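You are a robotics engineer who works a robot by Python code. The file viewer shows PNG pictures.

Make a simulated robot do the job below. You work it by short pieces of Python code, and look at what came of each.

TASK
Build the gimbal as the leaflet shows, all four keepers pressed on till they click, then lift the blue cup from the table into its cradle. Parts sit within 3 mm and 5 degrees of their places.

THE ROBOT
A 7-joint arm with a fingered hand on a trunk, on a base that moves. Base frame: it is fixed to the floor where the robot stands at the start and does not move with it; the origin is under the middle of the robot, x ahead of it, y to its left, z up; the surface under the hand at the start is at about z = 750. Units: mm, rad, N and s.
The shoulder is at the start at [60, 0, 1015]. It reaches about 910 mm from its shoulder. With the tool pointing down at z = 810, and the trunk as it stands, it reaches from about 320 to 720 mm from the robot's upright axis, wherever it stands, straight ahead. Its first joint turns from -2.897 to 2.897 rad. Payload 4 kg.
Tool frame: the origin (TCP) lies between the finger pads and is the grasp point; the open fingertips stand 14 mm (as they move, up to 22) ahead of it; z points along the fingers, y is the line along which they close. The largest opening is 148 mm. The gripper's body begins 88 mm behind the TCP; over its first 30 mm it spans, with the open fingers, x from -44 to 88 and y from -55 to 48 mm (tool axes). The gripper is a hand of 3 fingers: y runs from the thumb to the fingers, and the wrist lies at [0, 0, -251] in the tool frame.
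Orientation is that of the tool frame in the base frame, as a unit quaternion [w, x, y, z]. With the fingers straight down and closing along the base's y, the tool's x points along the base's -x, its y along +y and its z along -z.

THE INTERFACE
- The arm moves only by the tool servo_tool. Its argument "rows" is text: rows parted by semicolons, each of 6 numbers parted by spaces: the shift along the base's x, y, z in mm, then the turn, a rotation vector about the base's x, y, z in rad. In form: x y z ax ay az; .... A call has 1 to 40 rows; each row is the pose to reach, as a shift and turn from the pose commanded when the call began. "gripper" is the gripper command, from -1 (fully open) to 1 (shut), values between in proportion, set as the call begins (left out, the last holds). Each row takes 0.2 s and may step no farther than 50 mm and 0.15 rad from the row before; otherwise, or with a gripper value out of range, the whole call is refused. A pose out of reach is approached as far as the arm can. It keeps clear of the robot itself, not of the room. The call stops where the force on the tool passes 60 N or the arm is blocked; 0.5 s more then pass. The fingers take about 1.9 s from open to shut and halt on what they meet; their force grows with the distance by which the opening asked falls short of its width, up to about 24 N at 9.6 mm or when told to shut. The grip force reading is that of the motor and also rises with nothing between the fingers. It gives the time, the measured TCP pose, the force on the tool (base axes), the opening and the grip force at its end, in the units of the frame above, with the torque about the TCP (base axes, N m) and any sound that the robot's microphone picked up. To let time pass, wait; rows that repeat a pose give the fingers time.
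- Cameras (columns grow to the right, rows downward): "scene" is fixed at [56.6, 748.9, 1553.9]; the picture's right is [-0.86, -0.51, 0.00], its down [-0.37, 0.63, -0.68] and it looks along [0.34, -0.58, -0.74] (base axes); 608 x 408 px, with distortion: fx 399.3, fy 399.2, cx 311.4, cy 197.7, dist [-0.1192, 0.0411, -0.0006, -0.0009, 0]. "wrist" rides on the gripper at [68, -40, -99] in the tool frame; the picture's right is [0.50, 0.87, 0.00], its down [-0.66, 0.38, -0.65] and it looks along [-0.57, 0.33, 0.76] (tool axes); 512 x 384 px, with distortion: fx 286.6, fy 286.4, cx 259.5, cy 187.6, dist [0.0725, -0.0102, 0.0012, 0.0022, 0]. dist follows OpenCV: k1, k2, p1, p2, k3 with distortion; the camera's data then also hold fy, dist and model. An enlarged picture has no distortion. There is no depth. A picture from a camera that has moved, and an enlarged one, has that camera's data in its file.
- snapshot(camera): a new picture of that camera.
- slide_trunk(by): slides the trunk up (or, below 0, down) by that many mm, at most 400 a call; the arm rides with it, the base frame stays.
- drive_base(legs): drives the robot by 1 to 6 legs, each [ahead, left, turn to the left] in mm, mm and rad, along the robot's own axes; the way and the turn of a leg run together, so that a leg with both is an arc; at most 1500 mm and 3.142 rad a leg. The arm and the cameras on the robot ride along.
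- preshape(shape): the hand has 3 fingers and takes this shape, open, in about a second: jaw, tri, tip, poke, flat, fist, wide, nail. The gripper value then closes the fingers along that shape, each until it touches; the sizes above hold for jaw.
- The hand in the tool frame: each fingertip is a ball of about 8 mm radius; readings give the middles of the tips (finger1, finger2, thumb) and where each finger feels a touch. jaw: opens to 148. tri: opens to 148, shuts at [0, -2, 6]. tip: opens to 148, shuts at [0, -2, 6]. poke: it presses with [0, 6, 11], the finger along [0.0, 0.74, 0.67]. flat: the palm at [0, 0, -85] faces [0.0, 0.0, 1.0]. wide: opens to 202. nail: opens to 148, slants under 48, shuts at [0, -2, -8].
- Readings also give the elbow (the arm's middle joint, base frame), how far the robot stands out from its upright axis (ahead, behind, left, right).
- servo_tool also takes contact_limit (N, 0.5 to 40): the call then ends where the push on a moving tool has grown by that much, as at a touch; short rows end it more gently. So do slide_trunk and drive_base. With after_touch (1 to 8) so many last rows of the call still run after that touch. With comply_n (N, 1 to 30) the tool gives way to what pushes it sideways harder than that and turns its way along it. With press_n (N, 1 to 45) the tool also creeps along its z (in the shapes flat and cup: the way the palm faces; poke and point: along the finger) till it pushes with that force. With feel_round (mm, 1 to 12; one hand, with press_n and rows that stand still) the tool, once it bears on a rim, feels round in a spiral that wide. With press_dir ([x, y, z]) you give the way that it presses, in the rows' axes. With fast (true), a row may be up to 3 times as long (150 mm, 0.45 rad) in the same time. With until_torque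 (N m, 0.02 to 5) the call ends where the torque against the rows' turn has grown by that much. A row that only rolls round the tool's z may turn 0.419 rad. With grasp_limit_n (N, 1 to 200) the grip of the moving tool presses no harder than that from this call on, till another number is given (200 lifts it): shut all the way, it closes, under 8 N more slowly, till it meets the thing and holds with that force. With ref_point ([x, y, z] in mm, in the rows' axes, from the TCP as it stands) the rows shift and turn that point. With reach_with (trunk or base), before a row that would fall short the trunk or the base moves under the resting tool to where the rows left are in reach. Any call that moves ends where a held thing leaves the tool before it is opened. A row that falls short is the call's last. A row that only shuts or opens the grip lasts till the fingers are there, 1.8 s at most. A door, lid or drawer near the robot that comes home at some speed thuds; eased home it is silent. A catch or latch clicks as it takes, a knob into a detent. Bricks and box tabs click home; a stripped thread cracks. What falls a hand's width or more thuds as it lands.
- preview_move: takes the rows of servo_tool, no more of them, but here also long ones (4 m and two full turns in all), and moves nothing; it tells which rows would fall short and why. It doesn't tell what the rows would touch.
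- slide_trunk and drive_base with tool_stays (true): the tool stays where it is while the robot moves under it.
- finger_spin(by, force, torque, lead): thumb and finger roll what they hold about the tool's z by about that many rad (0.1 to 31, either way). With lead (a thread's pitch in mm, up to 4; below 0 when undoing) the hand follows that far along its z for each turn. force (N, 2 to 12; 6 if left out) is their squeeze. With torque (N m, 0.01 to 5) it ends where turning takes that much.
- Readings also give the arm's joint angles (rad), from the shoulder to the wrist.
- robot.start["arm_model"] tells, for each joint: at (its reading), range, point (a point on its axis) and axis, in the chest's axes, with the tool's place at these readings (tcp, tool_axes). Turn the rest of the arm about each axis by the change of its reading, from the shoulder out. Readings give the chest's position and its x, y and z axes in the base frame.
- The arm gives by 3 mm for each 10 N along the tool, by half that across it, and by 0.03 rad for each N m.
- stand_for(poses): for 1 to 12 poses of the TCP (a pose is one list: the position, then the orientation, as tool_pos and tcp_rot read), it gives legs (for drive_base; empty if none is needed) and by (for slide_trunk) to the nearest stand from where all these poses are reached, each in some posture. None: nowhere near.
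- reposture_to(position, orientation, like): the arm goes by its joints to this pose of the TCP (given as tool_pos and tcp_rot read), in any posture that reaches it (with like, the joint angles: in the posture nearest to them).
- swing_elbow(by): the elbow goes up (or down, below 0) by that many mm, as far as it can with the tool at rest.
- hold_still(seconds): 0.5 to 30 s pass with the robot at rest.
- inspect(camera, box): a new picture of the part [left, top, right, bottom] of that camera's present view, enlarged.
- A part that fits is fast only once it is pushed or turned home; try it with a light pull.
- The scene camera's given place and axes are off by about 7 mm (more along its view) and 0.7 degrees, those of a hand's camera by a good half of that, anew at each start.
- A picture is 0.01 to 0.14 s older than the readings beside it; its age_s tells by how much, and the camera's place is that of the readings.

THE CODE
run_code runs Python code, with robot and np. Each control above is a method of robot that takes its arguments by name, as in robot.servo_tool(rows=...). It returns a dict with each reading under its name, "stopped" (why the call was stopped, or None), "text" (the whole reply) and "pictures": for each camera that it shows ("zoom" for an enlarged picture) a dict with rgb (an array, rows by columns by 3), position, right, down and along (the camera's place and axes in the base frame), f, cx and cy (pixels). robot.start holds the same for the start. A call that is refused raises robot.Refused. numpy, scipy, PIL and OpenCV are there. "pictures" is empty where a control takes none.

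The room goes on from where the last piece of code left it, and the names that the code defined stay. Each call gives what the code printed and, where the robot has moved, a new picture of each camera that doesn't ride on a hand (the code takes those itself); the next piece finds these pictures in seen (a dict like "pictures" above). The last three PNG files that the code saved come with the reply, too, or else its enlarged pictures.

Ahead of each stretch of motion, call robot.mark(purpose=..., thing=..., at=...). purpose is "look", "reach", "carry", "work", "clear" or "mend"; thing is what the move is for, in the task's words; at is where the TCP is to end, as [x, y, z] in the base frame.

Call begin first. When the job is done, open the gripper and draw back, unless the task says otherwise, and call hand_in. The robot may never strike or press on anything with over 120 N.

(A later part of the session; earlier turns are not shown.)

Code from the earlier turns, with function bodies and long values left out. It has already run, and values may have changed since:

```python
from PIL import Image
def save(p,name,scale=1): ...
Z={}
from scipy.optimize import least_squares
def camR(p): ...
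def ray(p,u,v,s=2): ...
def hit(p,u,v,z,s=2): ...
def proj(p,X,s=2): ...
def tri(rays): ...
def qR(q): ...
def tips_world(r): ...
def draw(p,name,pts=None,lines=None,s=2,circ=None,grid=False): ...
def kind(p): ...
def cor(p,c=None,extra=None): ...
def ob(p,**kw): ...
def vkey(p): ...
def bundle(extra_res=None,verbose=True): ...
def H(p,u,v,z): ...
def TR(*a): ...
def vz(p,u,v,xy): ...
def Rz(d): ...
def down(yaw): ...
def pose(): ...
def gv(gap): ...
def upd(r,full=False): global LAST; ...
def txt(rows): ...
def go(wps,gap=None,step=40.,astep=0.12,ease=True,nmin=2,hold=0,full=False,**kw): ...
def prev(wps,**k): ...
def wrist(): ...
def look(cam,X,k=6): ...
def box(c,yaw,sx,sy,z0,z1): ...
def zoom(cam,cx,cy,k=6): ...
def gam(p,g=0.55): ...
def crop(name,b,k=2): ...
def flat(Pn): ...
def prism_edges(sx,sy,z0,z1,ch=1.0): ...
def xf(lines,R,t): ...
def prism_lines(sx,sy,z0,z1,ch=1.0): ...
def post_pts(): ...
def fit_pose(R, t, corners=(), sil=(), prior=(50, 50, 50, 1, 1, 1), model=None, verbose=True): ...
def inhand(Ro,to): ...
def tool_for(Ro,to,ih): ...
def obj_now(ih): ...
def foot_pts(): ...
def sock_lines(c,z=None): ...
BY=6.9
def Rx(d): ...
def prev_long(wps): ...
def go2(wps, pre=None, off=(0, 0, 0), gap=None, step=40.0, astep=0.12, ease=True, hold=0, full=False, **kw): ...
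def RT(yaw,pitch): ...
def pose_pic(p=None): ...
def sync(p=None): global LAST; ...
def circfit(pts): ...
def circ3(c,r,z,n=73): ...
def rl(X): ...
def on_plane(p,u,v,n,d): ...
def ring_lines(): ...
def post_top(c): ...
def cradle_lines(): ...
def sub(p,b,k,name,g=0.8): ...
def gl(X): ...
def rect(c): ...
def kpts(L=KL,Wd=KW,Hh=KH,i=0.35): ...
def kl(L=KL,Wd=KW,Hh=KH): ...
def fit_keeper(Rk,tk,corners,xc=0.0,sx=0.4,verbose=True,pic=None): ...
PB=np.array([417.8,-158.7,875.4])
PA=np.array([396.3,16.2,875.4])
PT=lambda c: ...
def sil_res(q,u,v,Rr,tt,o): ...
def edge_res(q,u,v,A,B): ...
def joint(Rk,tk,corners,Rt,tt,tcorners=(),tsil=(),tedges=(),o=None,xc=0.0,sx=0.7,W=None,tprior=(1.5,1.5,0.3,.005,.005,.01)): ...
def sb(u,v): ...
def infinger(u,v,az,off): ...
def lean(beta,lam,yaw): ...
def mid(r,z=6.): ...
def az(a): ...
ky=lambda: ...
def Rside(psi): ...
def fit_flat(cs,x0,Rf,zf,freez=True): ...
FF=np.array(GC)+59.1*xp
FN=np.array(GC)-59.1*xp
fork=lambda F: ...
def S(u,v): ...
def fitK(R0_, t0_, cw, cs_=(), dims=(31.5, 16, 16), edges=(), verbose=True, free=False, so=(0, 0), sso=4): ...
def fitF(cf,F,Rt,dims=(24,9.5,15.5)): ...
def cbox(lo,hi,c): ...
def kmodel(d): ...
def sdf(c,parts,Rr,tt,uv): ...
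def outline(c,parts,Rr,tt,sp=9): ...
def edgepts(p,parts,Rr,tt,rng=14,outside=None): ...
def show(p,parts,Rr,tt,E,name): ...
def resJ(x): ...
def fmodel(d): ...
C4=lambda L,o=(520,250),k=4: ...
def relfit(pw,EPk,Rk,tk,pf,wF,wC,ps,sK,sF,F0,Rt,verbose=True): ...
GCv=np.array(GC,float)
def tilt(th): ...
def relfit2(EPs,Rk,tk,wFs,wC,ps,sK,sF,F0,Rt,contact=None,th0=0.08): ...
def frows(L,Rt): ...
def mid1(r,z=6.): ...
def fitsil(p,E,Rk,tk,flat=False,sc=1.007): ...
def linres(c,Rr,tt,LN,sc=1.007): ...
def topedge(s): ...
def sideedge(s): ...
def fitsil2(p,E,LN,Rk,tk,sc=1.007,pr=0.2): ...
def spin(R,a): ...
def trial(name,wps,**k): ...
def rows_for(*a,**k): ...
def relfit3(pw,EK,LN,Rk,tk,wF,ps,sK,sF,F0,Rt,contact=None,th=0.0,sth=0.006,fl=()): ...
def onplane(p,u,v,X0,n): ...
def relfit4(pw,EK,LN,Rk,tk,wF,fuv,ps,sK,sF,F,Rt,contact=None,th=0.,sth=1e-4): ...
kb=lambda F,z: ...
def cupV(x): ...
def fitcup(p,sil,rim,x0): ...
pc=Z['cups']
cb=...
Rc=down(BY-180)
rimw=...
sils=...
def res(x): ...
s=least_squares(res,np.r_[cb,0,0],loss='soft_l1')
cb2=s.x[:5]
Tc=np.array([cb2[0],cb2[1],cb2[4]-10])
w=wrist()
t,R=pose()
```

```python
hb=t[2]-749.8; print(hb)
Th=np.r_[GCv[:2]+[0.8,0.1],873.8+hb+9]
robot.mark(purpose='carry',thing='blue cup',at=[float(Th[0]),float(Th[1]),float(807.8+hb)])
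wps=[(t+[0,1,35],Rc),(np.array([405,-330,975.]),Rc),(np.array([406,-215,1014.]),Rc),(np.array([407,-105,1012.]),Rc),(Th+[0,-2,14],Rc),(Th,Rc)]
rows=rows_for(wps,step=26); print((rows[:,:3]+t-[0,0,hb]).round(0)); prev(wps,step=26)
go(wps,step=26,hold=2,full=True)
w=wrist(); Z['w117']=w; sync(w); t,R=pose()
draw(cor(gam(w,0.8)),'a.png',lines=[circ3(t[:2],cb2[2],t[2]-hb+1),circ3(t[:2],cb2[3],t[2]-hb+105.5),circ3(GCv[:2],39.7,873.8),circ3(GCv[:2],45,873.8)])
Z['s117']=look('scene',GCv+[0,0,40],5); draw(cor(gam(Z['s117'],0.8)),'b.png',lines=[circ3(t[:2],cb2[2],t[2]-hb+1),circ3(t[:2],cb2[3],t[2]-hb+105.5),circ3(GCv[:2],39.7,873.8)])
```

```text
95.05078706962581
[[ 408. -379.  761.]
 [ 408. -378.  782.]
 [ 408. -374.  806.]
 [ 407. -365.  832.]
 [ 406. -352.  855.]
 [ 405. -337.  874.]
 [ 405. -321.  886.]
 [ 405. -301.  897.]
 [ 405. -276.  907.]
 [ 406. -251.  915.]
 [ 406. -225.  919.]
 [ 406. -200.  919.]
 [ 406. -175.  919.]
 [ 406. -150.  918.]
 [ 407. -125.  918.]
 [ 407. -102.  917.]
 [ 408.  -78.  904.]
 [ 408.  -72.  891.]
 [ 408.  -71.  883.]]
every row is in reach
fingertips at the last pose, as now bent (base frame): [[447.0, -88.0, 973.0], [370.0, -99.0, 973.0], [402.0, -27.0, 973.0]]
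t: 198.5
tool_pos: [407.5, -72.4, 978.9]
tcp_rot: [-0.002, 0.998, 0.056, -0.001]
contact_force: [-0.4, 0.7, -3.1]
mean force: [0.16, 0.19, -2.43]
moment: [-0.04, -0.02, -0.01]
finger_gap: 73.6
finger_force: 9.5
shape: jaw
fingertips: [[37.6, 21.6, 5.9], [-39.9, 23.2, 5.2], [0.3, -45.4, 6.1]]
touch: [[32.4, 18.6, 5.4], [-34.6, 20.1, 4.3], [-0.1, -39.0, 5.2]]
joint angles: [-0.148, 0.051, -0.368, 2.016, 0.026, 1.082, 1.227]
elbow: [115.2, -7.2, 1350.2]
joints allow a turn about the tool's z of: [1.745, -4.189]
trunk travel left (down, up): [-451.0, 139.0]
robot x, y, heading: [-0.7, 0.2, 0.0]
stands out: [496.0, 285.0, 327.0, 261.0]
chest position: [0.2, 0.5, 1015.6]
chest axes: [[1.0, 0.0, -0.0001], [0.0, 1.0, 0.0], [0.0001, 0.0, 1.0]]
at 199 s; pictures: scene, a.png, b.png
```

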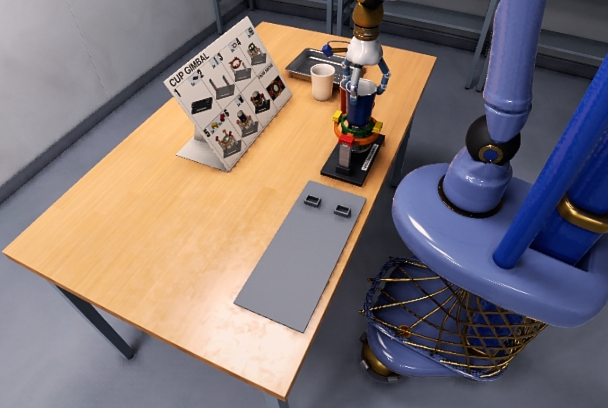

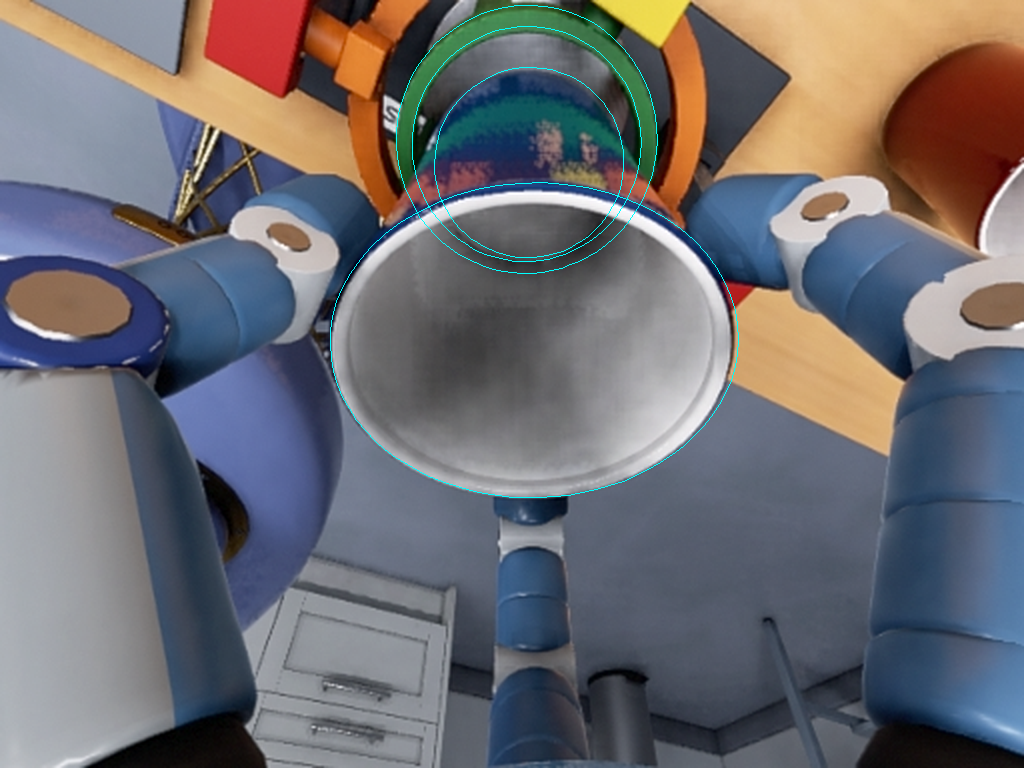

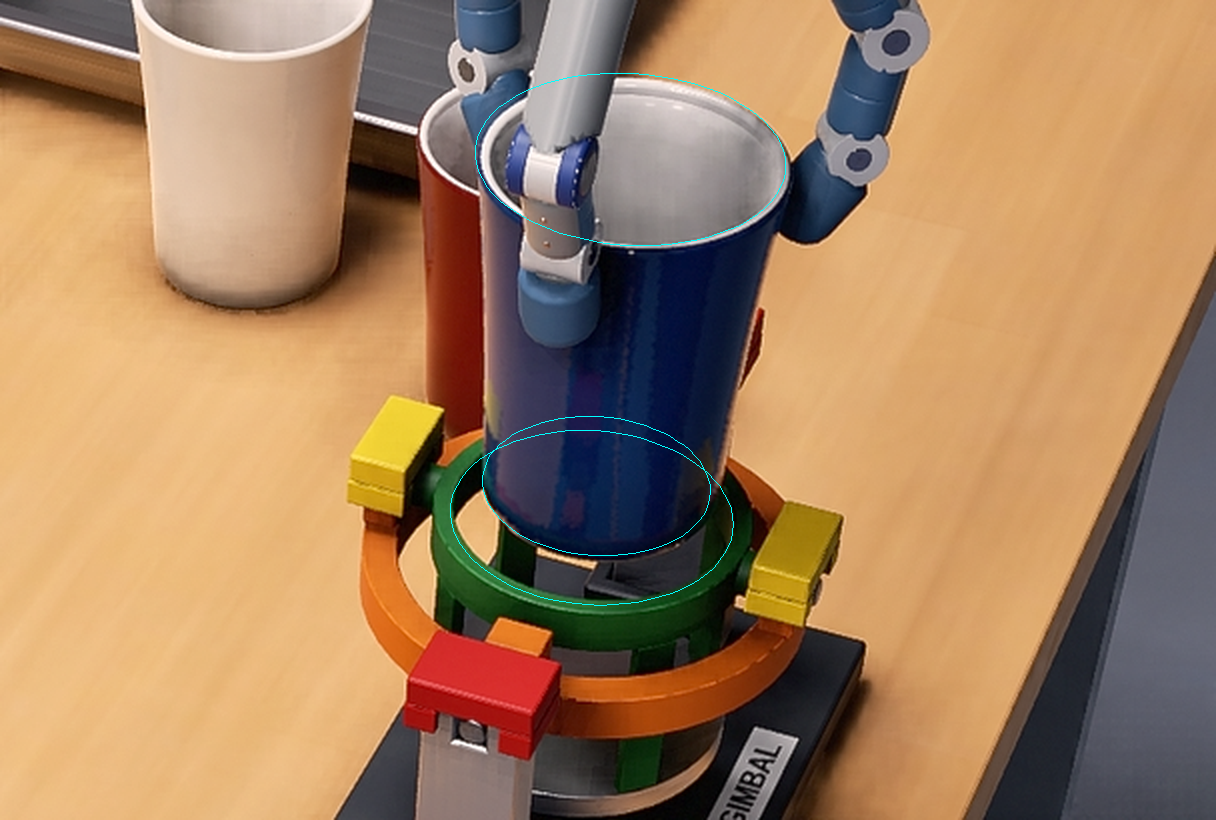

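```python
Z['w118']=zoom('wrist',264,66,3); save(gam(Z['w118'],0.8),'a.png',2); print(t)
```

```text
[407.17 -72.09 977.81]
at 199 s; pictures: a.png
```

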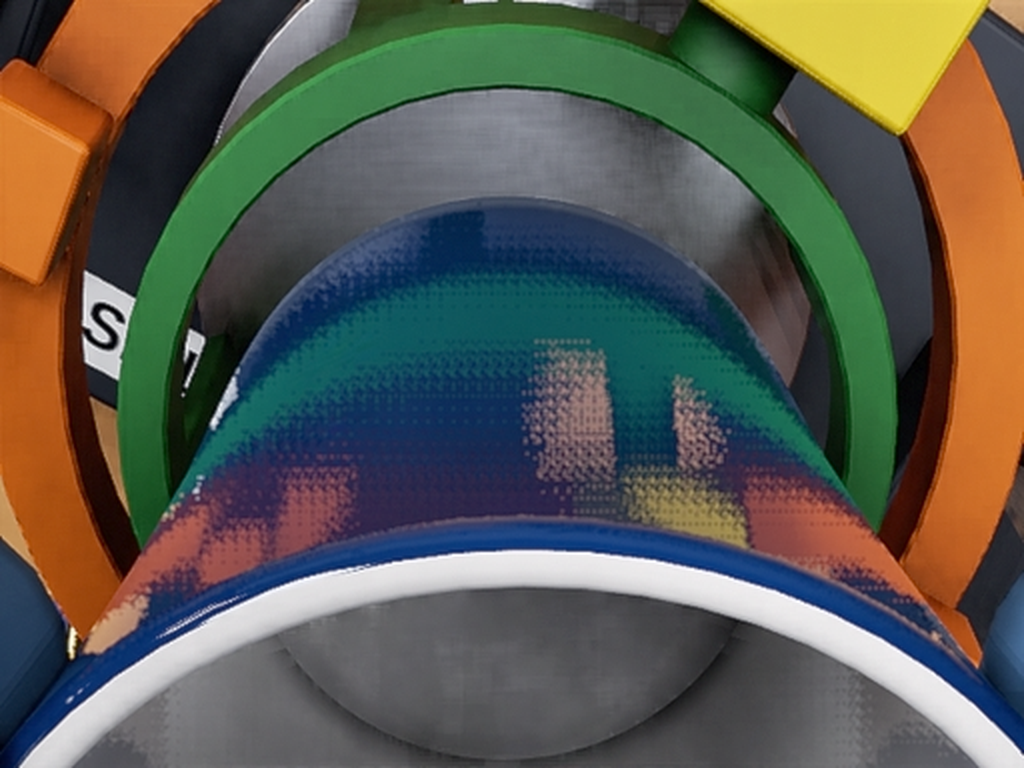

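```python
p=Z['w118']
gi=[(515,88),(400,106),(300,165),(220,255),(172,365),(165,440),(640,113),(740,178),(810,280),(843,380),(846,450)]
go_=[(118,400),(135,290),(180,205),(896,400),(885,320),(840,215),(128,520),(888,510)]
ci,ri,e=circfit([H(p,u,v,874) for u,v in gi]); print('green inner',ci,ri,e.round(1))
co,ro,e=circfit([H(p,u,v,873) for u,v in go_]); print('green outer',co,ro,e.round(1))
zb=t[2]-hb
foot=[(505,197),(420,210),(350,242),(290,295),(600,212),(670,248),(725,300)]
cf_,rf_,e=circfit([H(p,u,v,zb+3) for u,v in foot]); print('foot',cf_,rf_,e.round(1))
cin,rin,e=circfit([H(p,u,v,zb+6) for u,v in [(278,635),(330,693),(400,738),(500,760),(600,743),(680,693),(738,625)]]); print('inner floor',cin,rin,e.round(1))
w=Z['w117']; cr_,rr_,e=circfit([H(w,u,v,zb+105.5) for u,v in [(331,345),(360,255),(440,198),(535,183),(630,203),(705,260),(735,340),(715,415),(640,478),(535,498),(430,475),(355,415)]]); print('rim',cr_,rr_,e.round(1))
print(t,pose()[1][:,2])
```

```text
green inner [405.94 -71.87] 39.5948766468683 [ 0.1  0.1 -0.3 -0.3  0.1  0.2  0.2  0.2 -0.3 -0.  -0. ]
green outer [405.23 -72.31] 45.71668726896935 [-0.2  0.3  0.  -0.1 -0.  -0.1 -0.   0.2]
foot [406.48 -71.14] 31.503500449737658 [-0. -0.  0. -0.  0.  0. -0.]
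inner floor [405.68 -71.93] 29.2698546968991 [ 0.1 -0.2 -0.   0.1  0.1 -0.2  0.1]
rim [407.04 -72.24] 40.21274295860722 [-0.1  0.6  0.7  0.1 -0.3 -0.7 -0.6  0.4  1.1 -0.1 -0.7 -0.4]
[407.17 -72.09 977.81] [-0.  0. -1.]
at 199 s; pictures: none, as the robot has not moved
```

```python
zs=[5,10,15,20,25,30,35,40,45,50,55,60,64,67,69.5,71.5,73,74.2,75.4,76.6,77.8,79,80]
rows=np.array([[-0.4*min(1,z/20),-0.3*min(1,z/20),-z,0,0,0] for z in zs])
r=upd(robot.servo_tool(rows=txt(rows),contact_limit=2.2),True)
w=wrist(); Z['w120']=w; sync(w); t,R=pose(); print(t,t[2]-hb)
save(gam(w,0.8),'a.png',2)
Z['s120']=look('scene',GCv+[0,0,0],5); draw(cor(gam(Z['s120'],0.8)),'b.png',lines=[circ3(GCv[:2],cb2[3],807.8+105.5),circ3(GCv[:2],45,873.8),circ3(GCv[:2],45,807.8)])
```

```text
t: 203.1
tool_pos: [406.3, -71.4, 905.6]
tcp_rot: [-0.002, 0.998, 0.056, -0.001]
contact_force: [0.5, -0.1, -1.6]
moment: [0.01, -0.01, 0.0]
finger_gap: 73.5
finger_force: 10.5
shape: jaw
fingertips: [[37.6, 21.6, 5.9], [-39.9, 23.2, 5.2], [-1.4, -45.4, 5.0]]
touch: [[33.1, 19.3, 5.1], [-34.8, 21.7, 4.2], [-0.3, -39.3, 5.4]]
joint angles: [-0.127, 0.164, -0.363, 2.138, 0.084, 0.855, 1.171]
elbow: [150.0, -2.0, 1343.2]
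joints allow a turn about the tool's z of: [1.92, -4.189]
trunk travel left (down, up): [-451.0, 139.0]
robot x, y, heading: [-0.7, 0.2, 0.0]
stands out: [497.0, 285.0, 327.0, 261.0]
chest position: [0.2, 0.5, 1015.6]
chest axes: [[1.0, 0.0, -0.0001], [0.0, 1.0, 0.0], [0.0001, 0.0, 1.0]]
stopped in row 20: the force on the tool changed by as much as was asked; the commanded pose now lies on the row's line, as far along as the tool got
[408.46 -71.65 905.08] 810.0313576250965
at 203 s; pictures: scene, a.png, b.png
```

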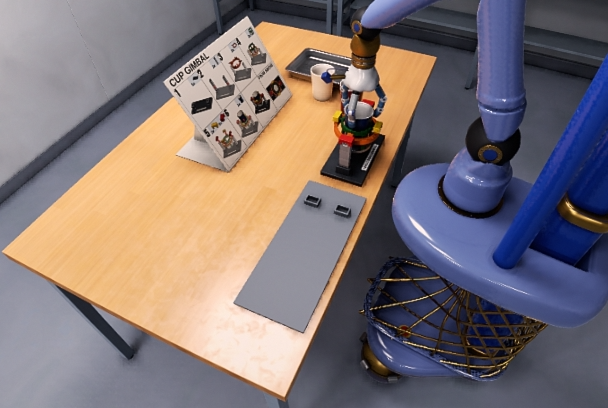

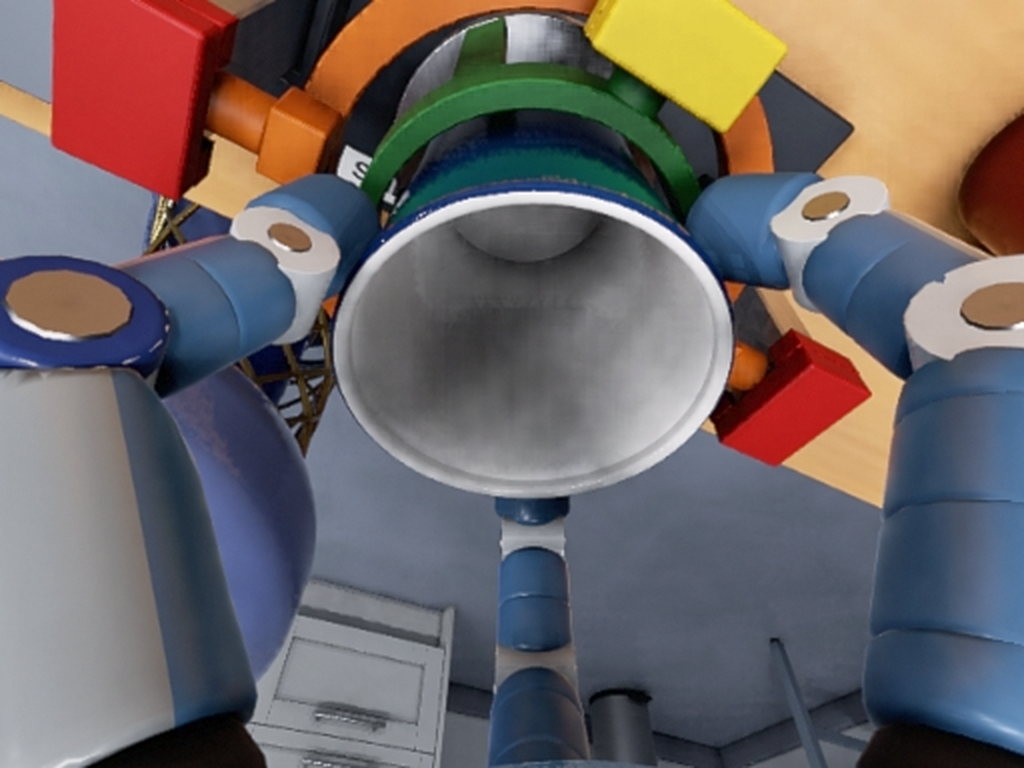

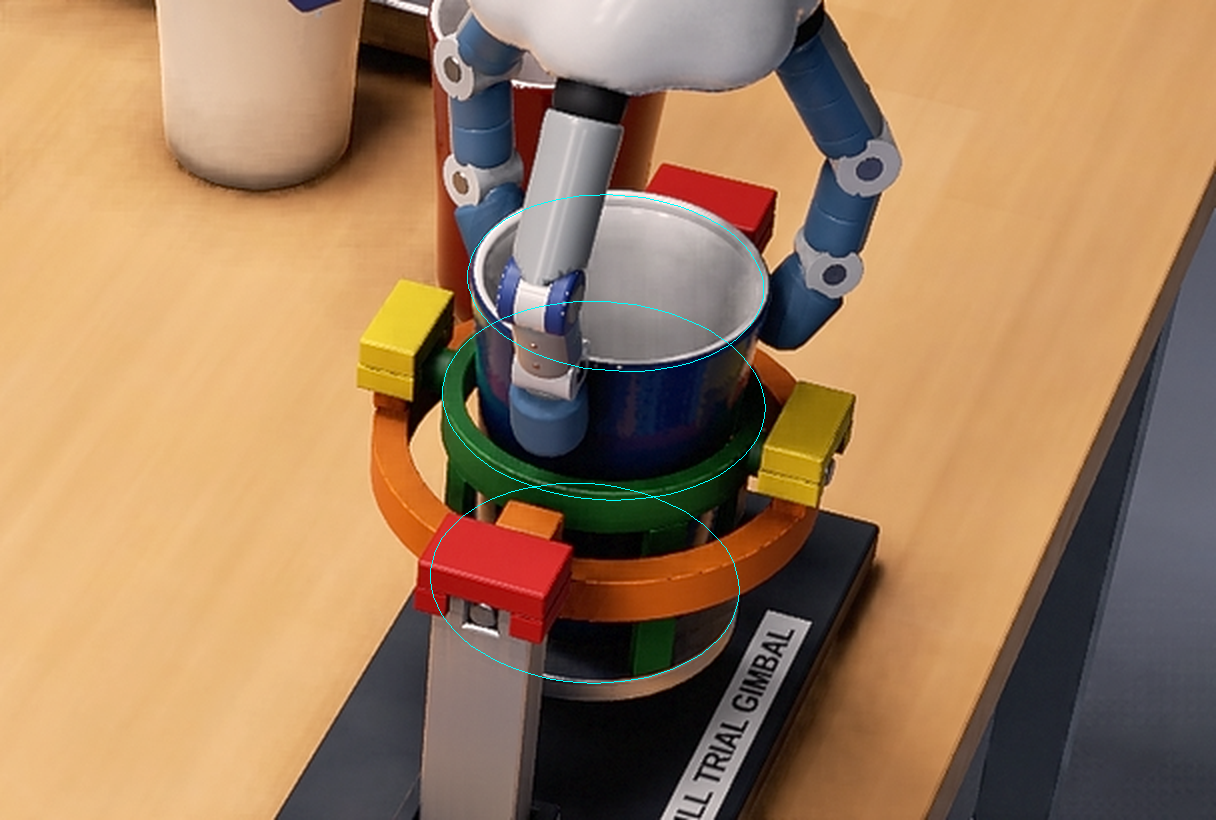

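```python
robot.mark(purpose='clear',thing='blue cup',at=[float(t[0]),float(t[1]),float(t[2]+125)])
rows=np.array([[0,0,-0.8,0,0,0]]*3+[[0,0,z,0,0,0] for z in (6,20,42,68,94,113,122,125)],float)
r=upd(robot.servo_tool(rows=txt(rows),gripper=-1),True)
w=wrist(); Z['w121']=w; sync(w)
Z['w121z']=look('wrist',GCv+[0,0,10],2.0); save(gam(Z['w121z'],0.8),'a.png',2)
Z['s121']=look('scene',GCv+[0,0,-10],4.5); save(gam(Z['s121'],0.8),'b.png',2)
```

```text
t: 207.4
tool_pos: [407.7, -72.2, 1030.7]
tcp_rot: [-0.002, 0.998, 0.056, -0.001]
contact_force: [0.4, 0.3, 0.0]
moment: [0.03, -0.03, -0.01]
finger_gap: 147.7
finger_force: 0.0
shape: jaw
fingertips: [[72.4, 41.5, 6.0], [-71.4, 41.0, 5.8], [0.0, -82.1, 5.4]]
joint angles: [-0.145, 0.0, -0.354, 1.902, 0.005, 1.241, 1.246]
elbow: [95.5, -8.1, 1348.7]
joints allow a turn about the tool's z of: [1.745, -4.189]
trunk travel left (down, up): [-451.0, 139.0]
robot x, y, heading: [-0.7, 0.2, 0.0]
stands out: [496.0, 285.0, 327.0, 261.0]
chest position: [0.1, 0.6, 1015.6]
chest axes: [[1.0, 0.0, 0.0], [0.0, 1.0, 0.0], [0.0, 0.0, 1.0]]
at 207 s; pictures: scene, a.png, b.png
```

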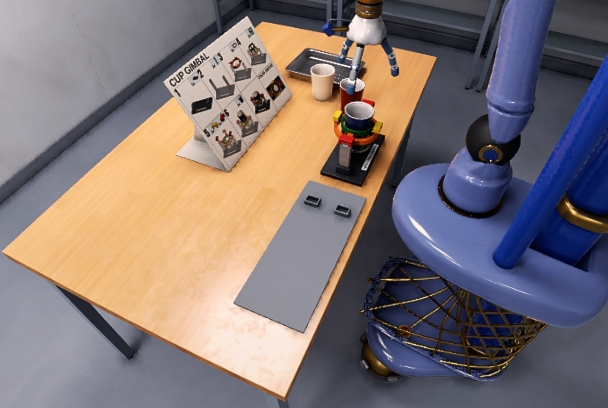

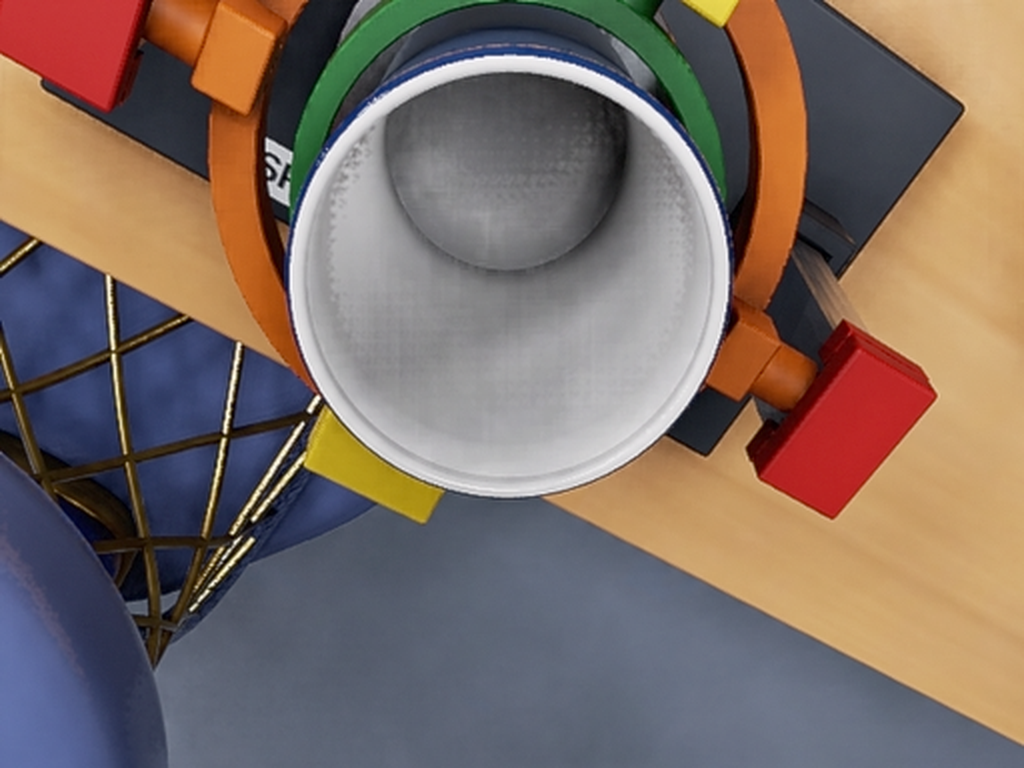

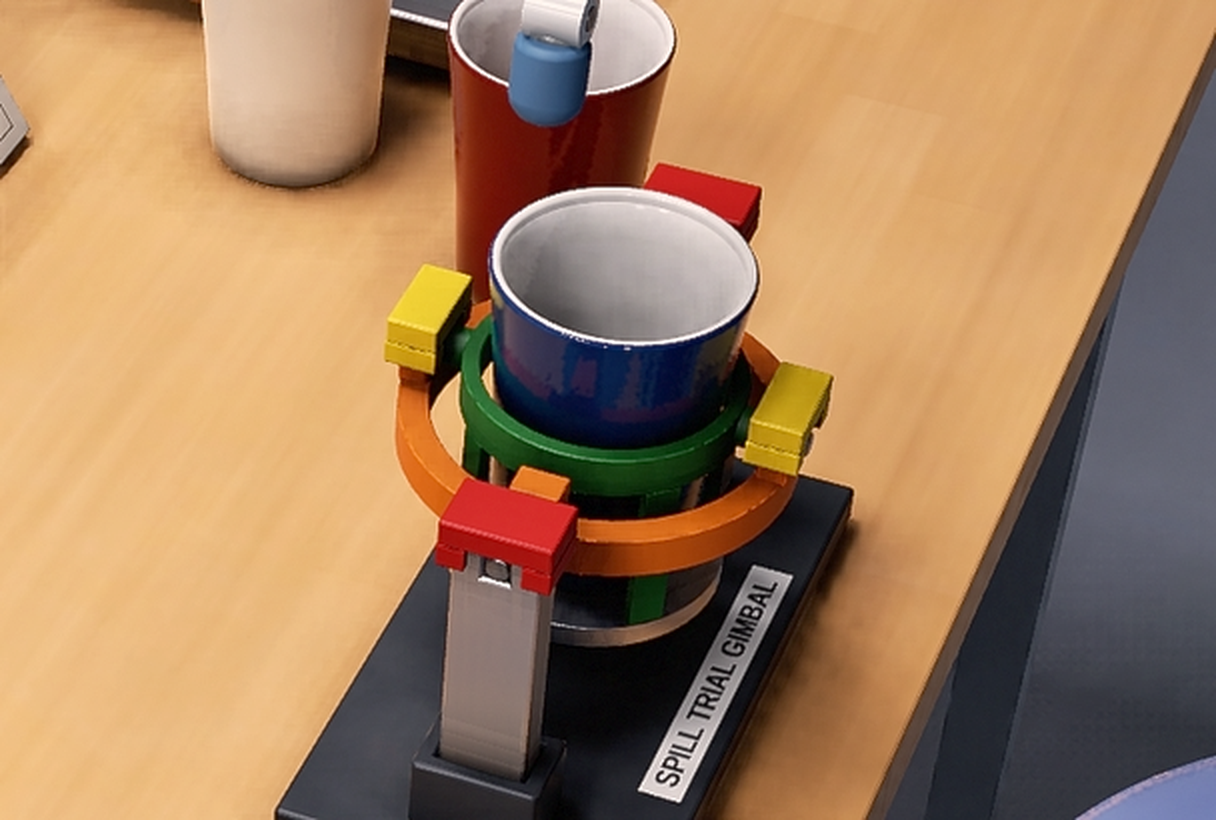

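```python
p=Z['w121z']
c1_,r1_,e=circfit([H(p,u,v,914) for u,v in [(285,270),(310,170),(390,80),(505,43),(620,72),(700,155),(735,270),(715,370),(640,460),(510,497),(390,463),(310,375)]]); print('rim',c1_,r1_,e.round(1))
c2_,r2_,e=circfit([H(p,u,v,814.5) for u,v in [(386,150),(402,210),(445,253),(505,270),(570,253),(612,210),(628,150)]]); print('floor',c2_,r2_,e.round(1))
c3_,r3_,e=circfit([H(p,u,v,873) for u,v in [(290,205),(300,130),(330,60),(375,12),(725,195),(715,125),(685,55)]]); print('green',c3_,r3_,e.round(1))
print('tilt deg',np.degrees(np.linalg.norm(c1_-c2_)/100))
s_=Z['s121']
draw(cor(gam(s_,0.8)),'a.png',lines=[circ3(GCv[:2],cb2[3],808.5+105.5),circ3(GCv[:2],45,873.8),circ3(GCv[:2],45,807.8),circ3(GCv[:2],64,860)]+kb(FF,884.7)+kb(FN,884.7)+xf(box((0,0),0,35.6,22.8,-16.5,0),Rz(BY),np.r_[PA[:2],884.2])+xf(box((0,0),0,35.6,22.8,-16.5,0),Rz(BY),np.r_[PB[:2],884.2]))
now=robot.snapshot(camera='scene')['pictures']['scene']['rgb']; st=robot.start['pictures']['scene']['rgb']
im=Image.fromarray(np.hstack([st[:340,140:450],now[:340,140:450]])); im.resize((im.width*2,im.height*2),Image.LANCZOS).save('b.png')
```

```text
rim [405.38 -71.26] 40.75514510652604 [ 0.3  0.1  0.   0.1 -0.  -0.6 -0.   0.4  0.5 -0.6 -0.3  0. ]
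floor [406.53 -70.03] 30.156872913998818 [-0.2  0.4 -0.1 -0.4  0.1  0.4 -0.3]
green [406.51 -69.91] 45.03390686881739 [ 0.2 -0.2  0.1 -0.1 -0.  -0.2  0.3]
tilt deg 0.9644011572415183
at 207 s; pictures: a.png, b.png
```

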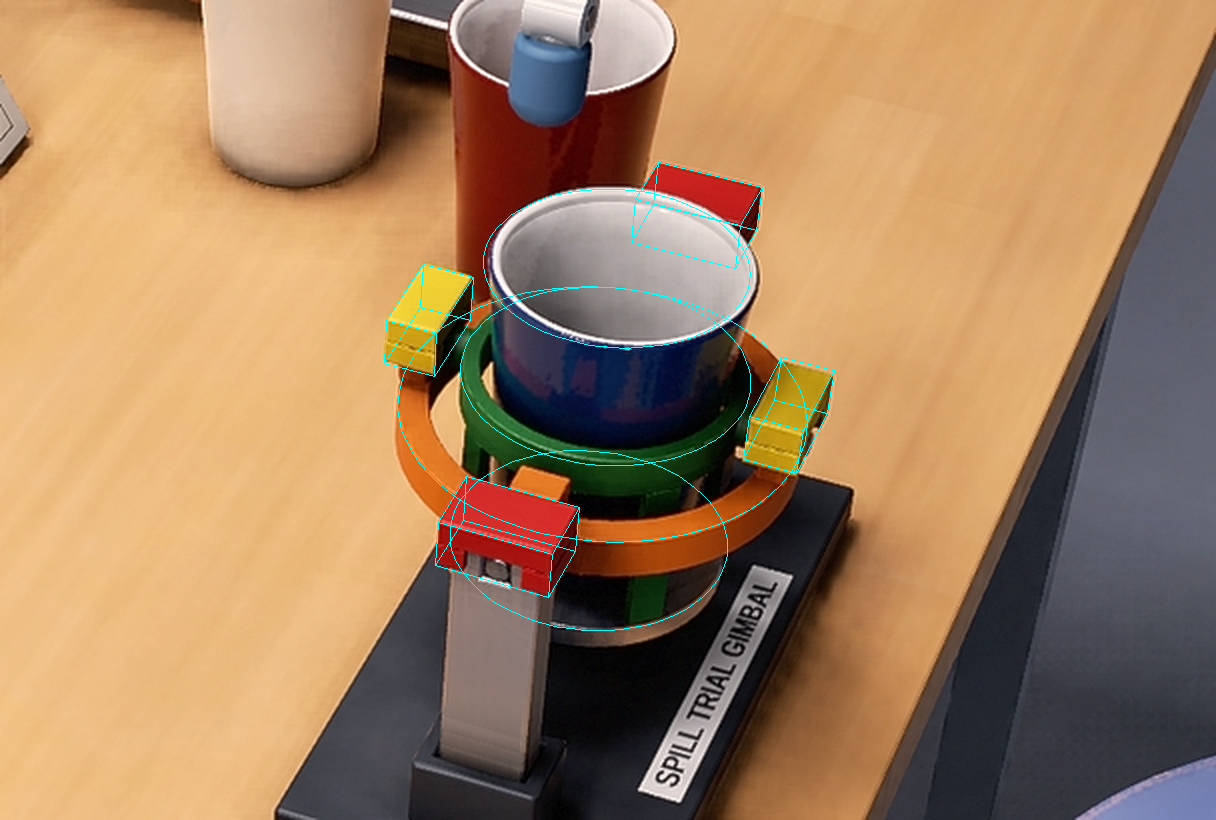

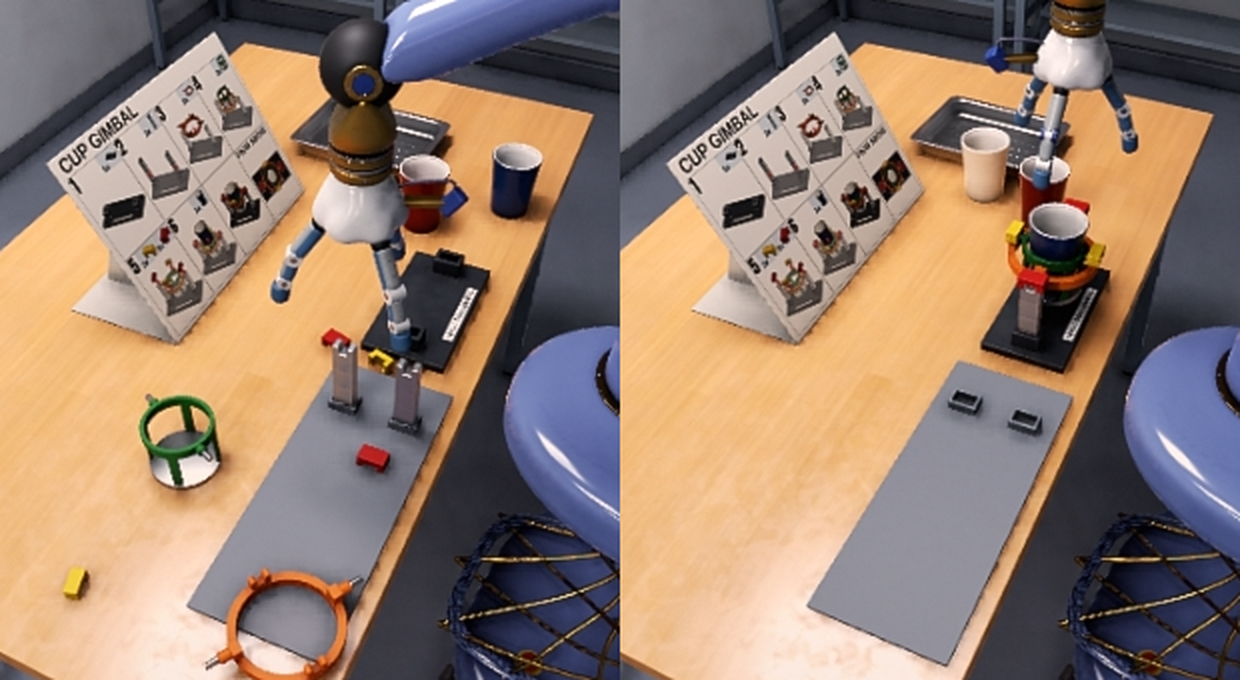

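Request:
hand_in()

```text
Handed in.
```

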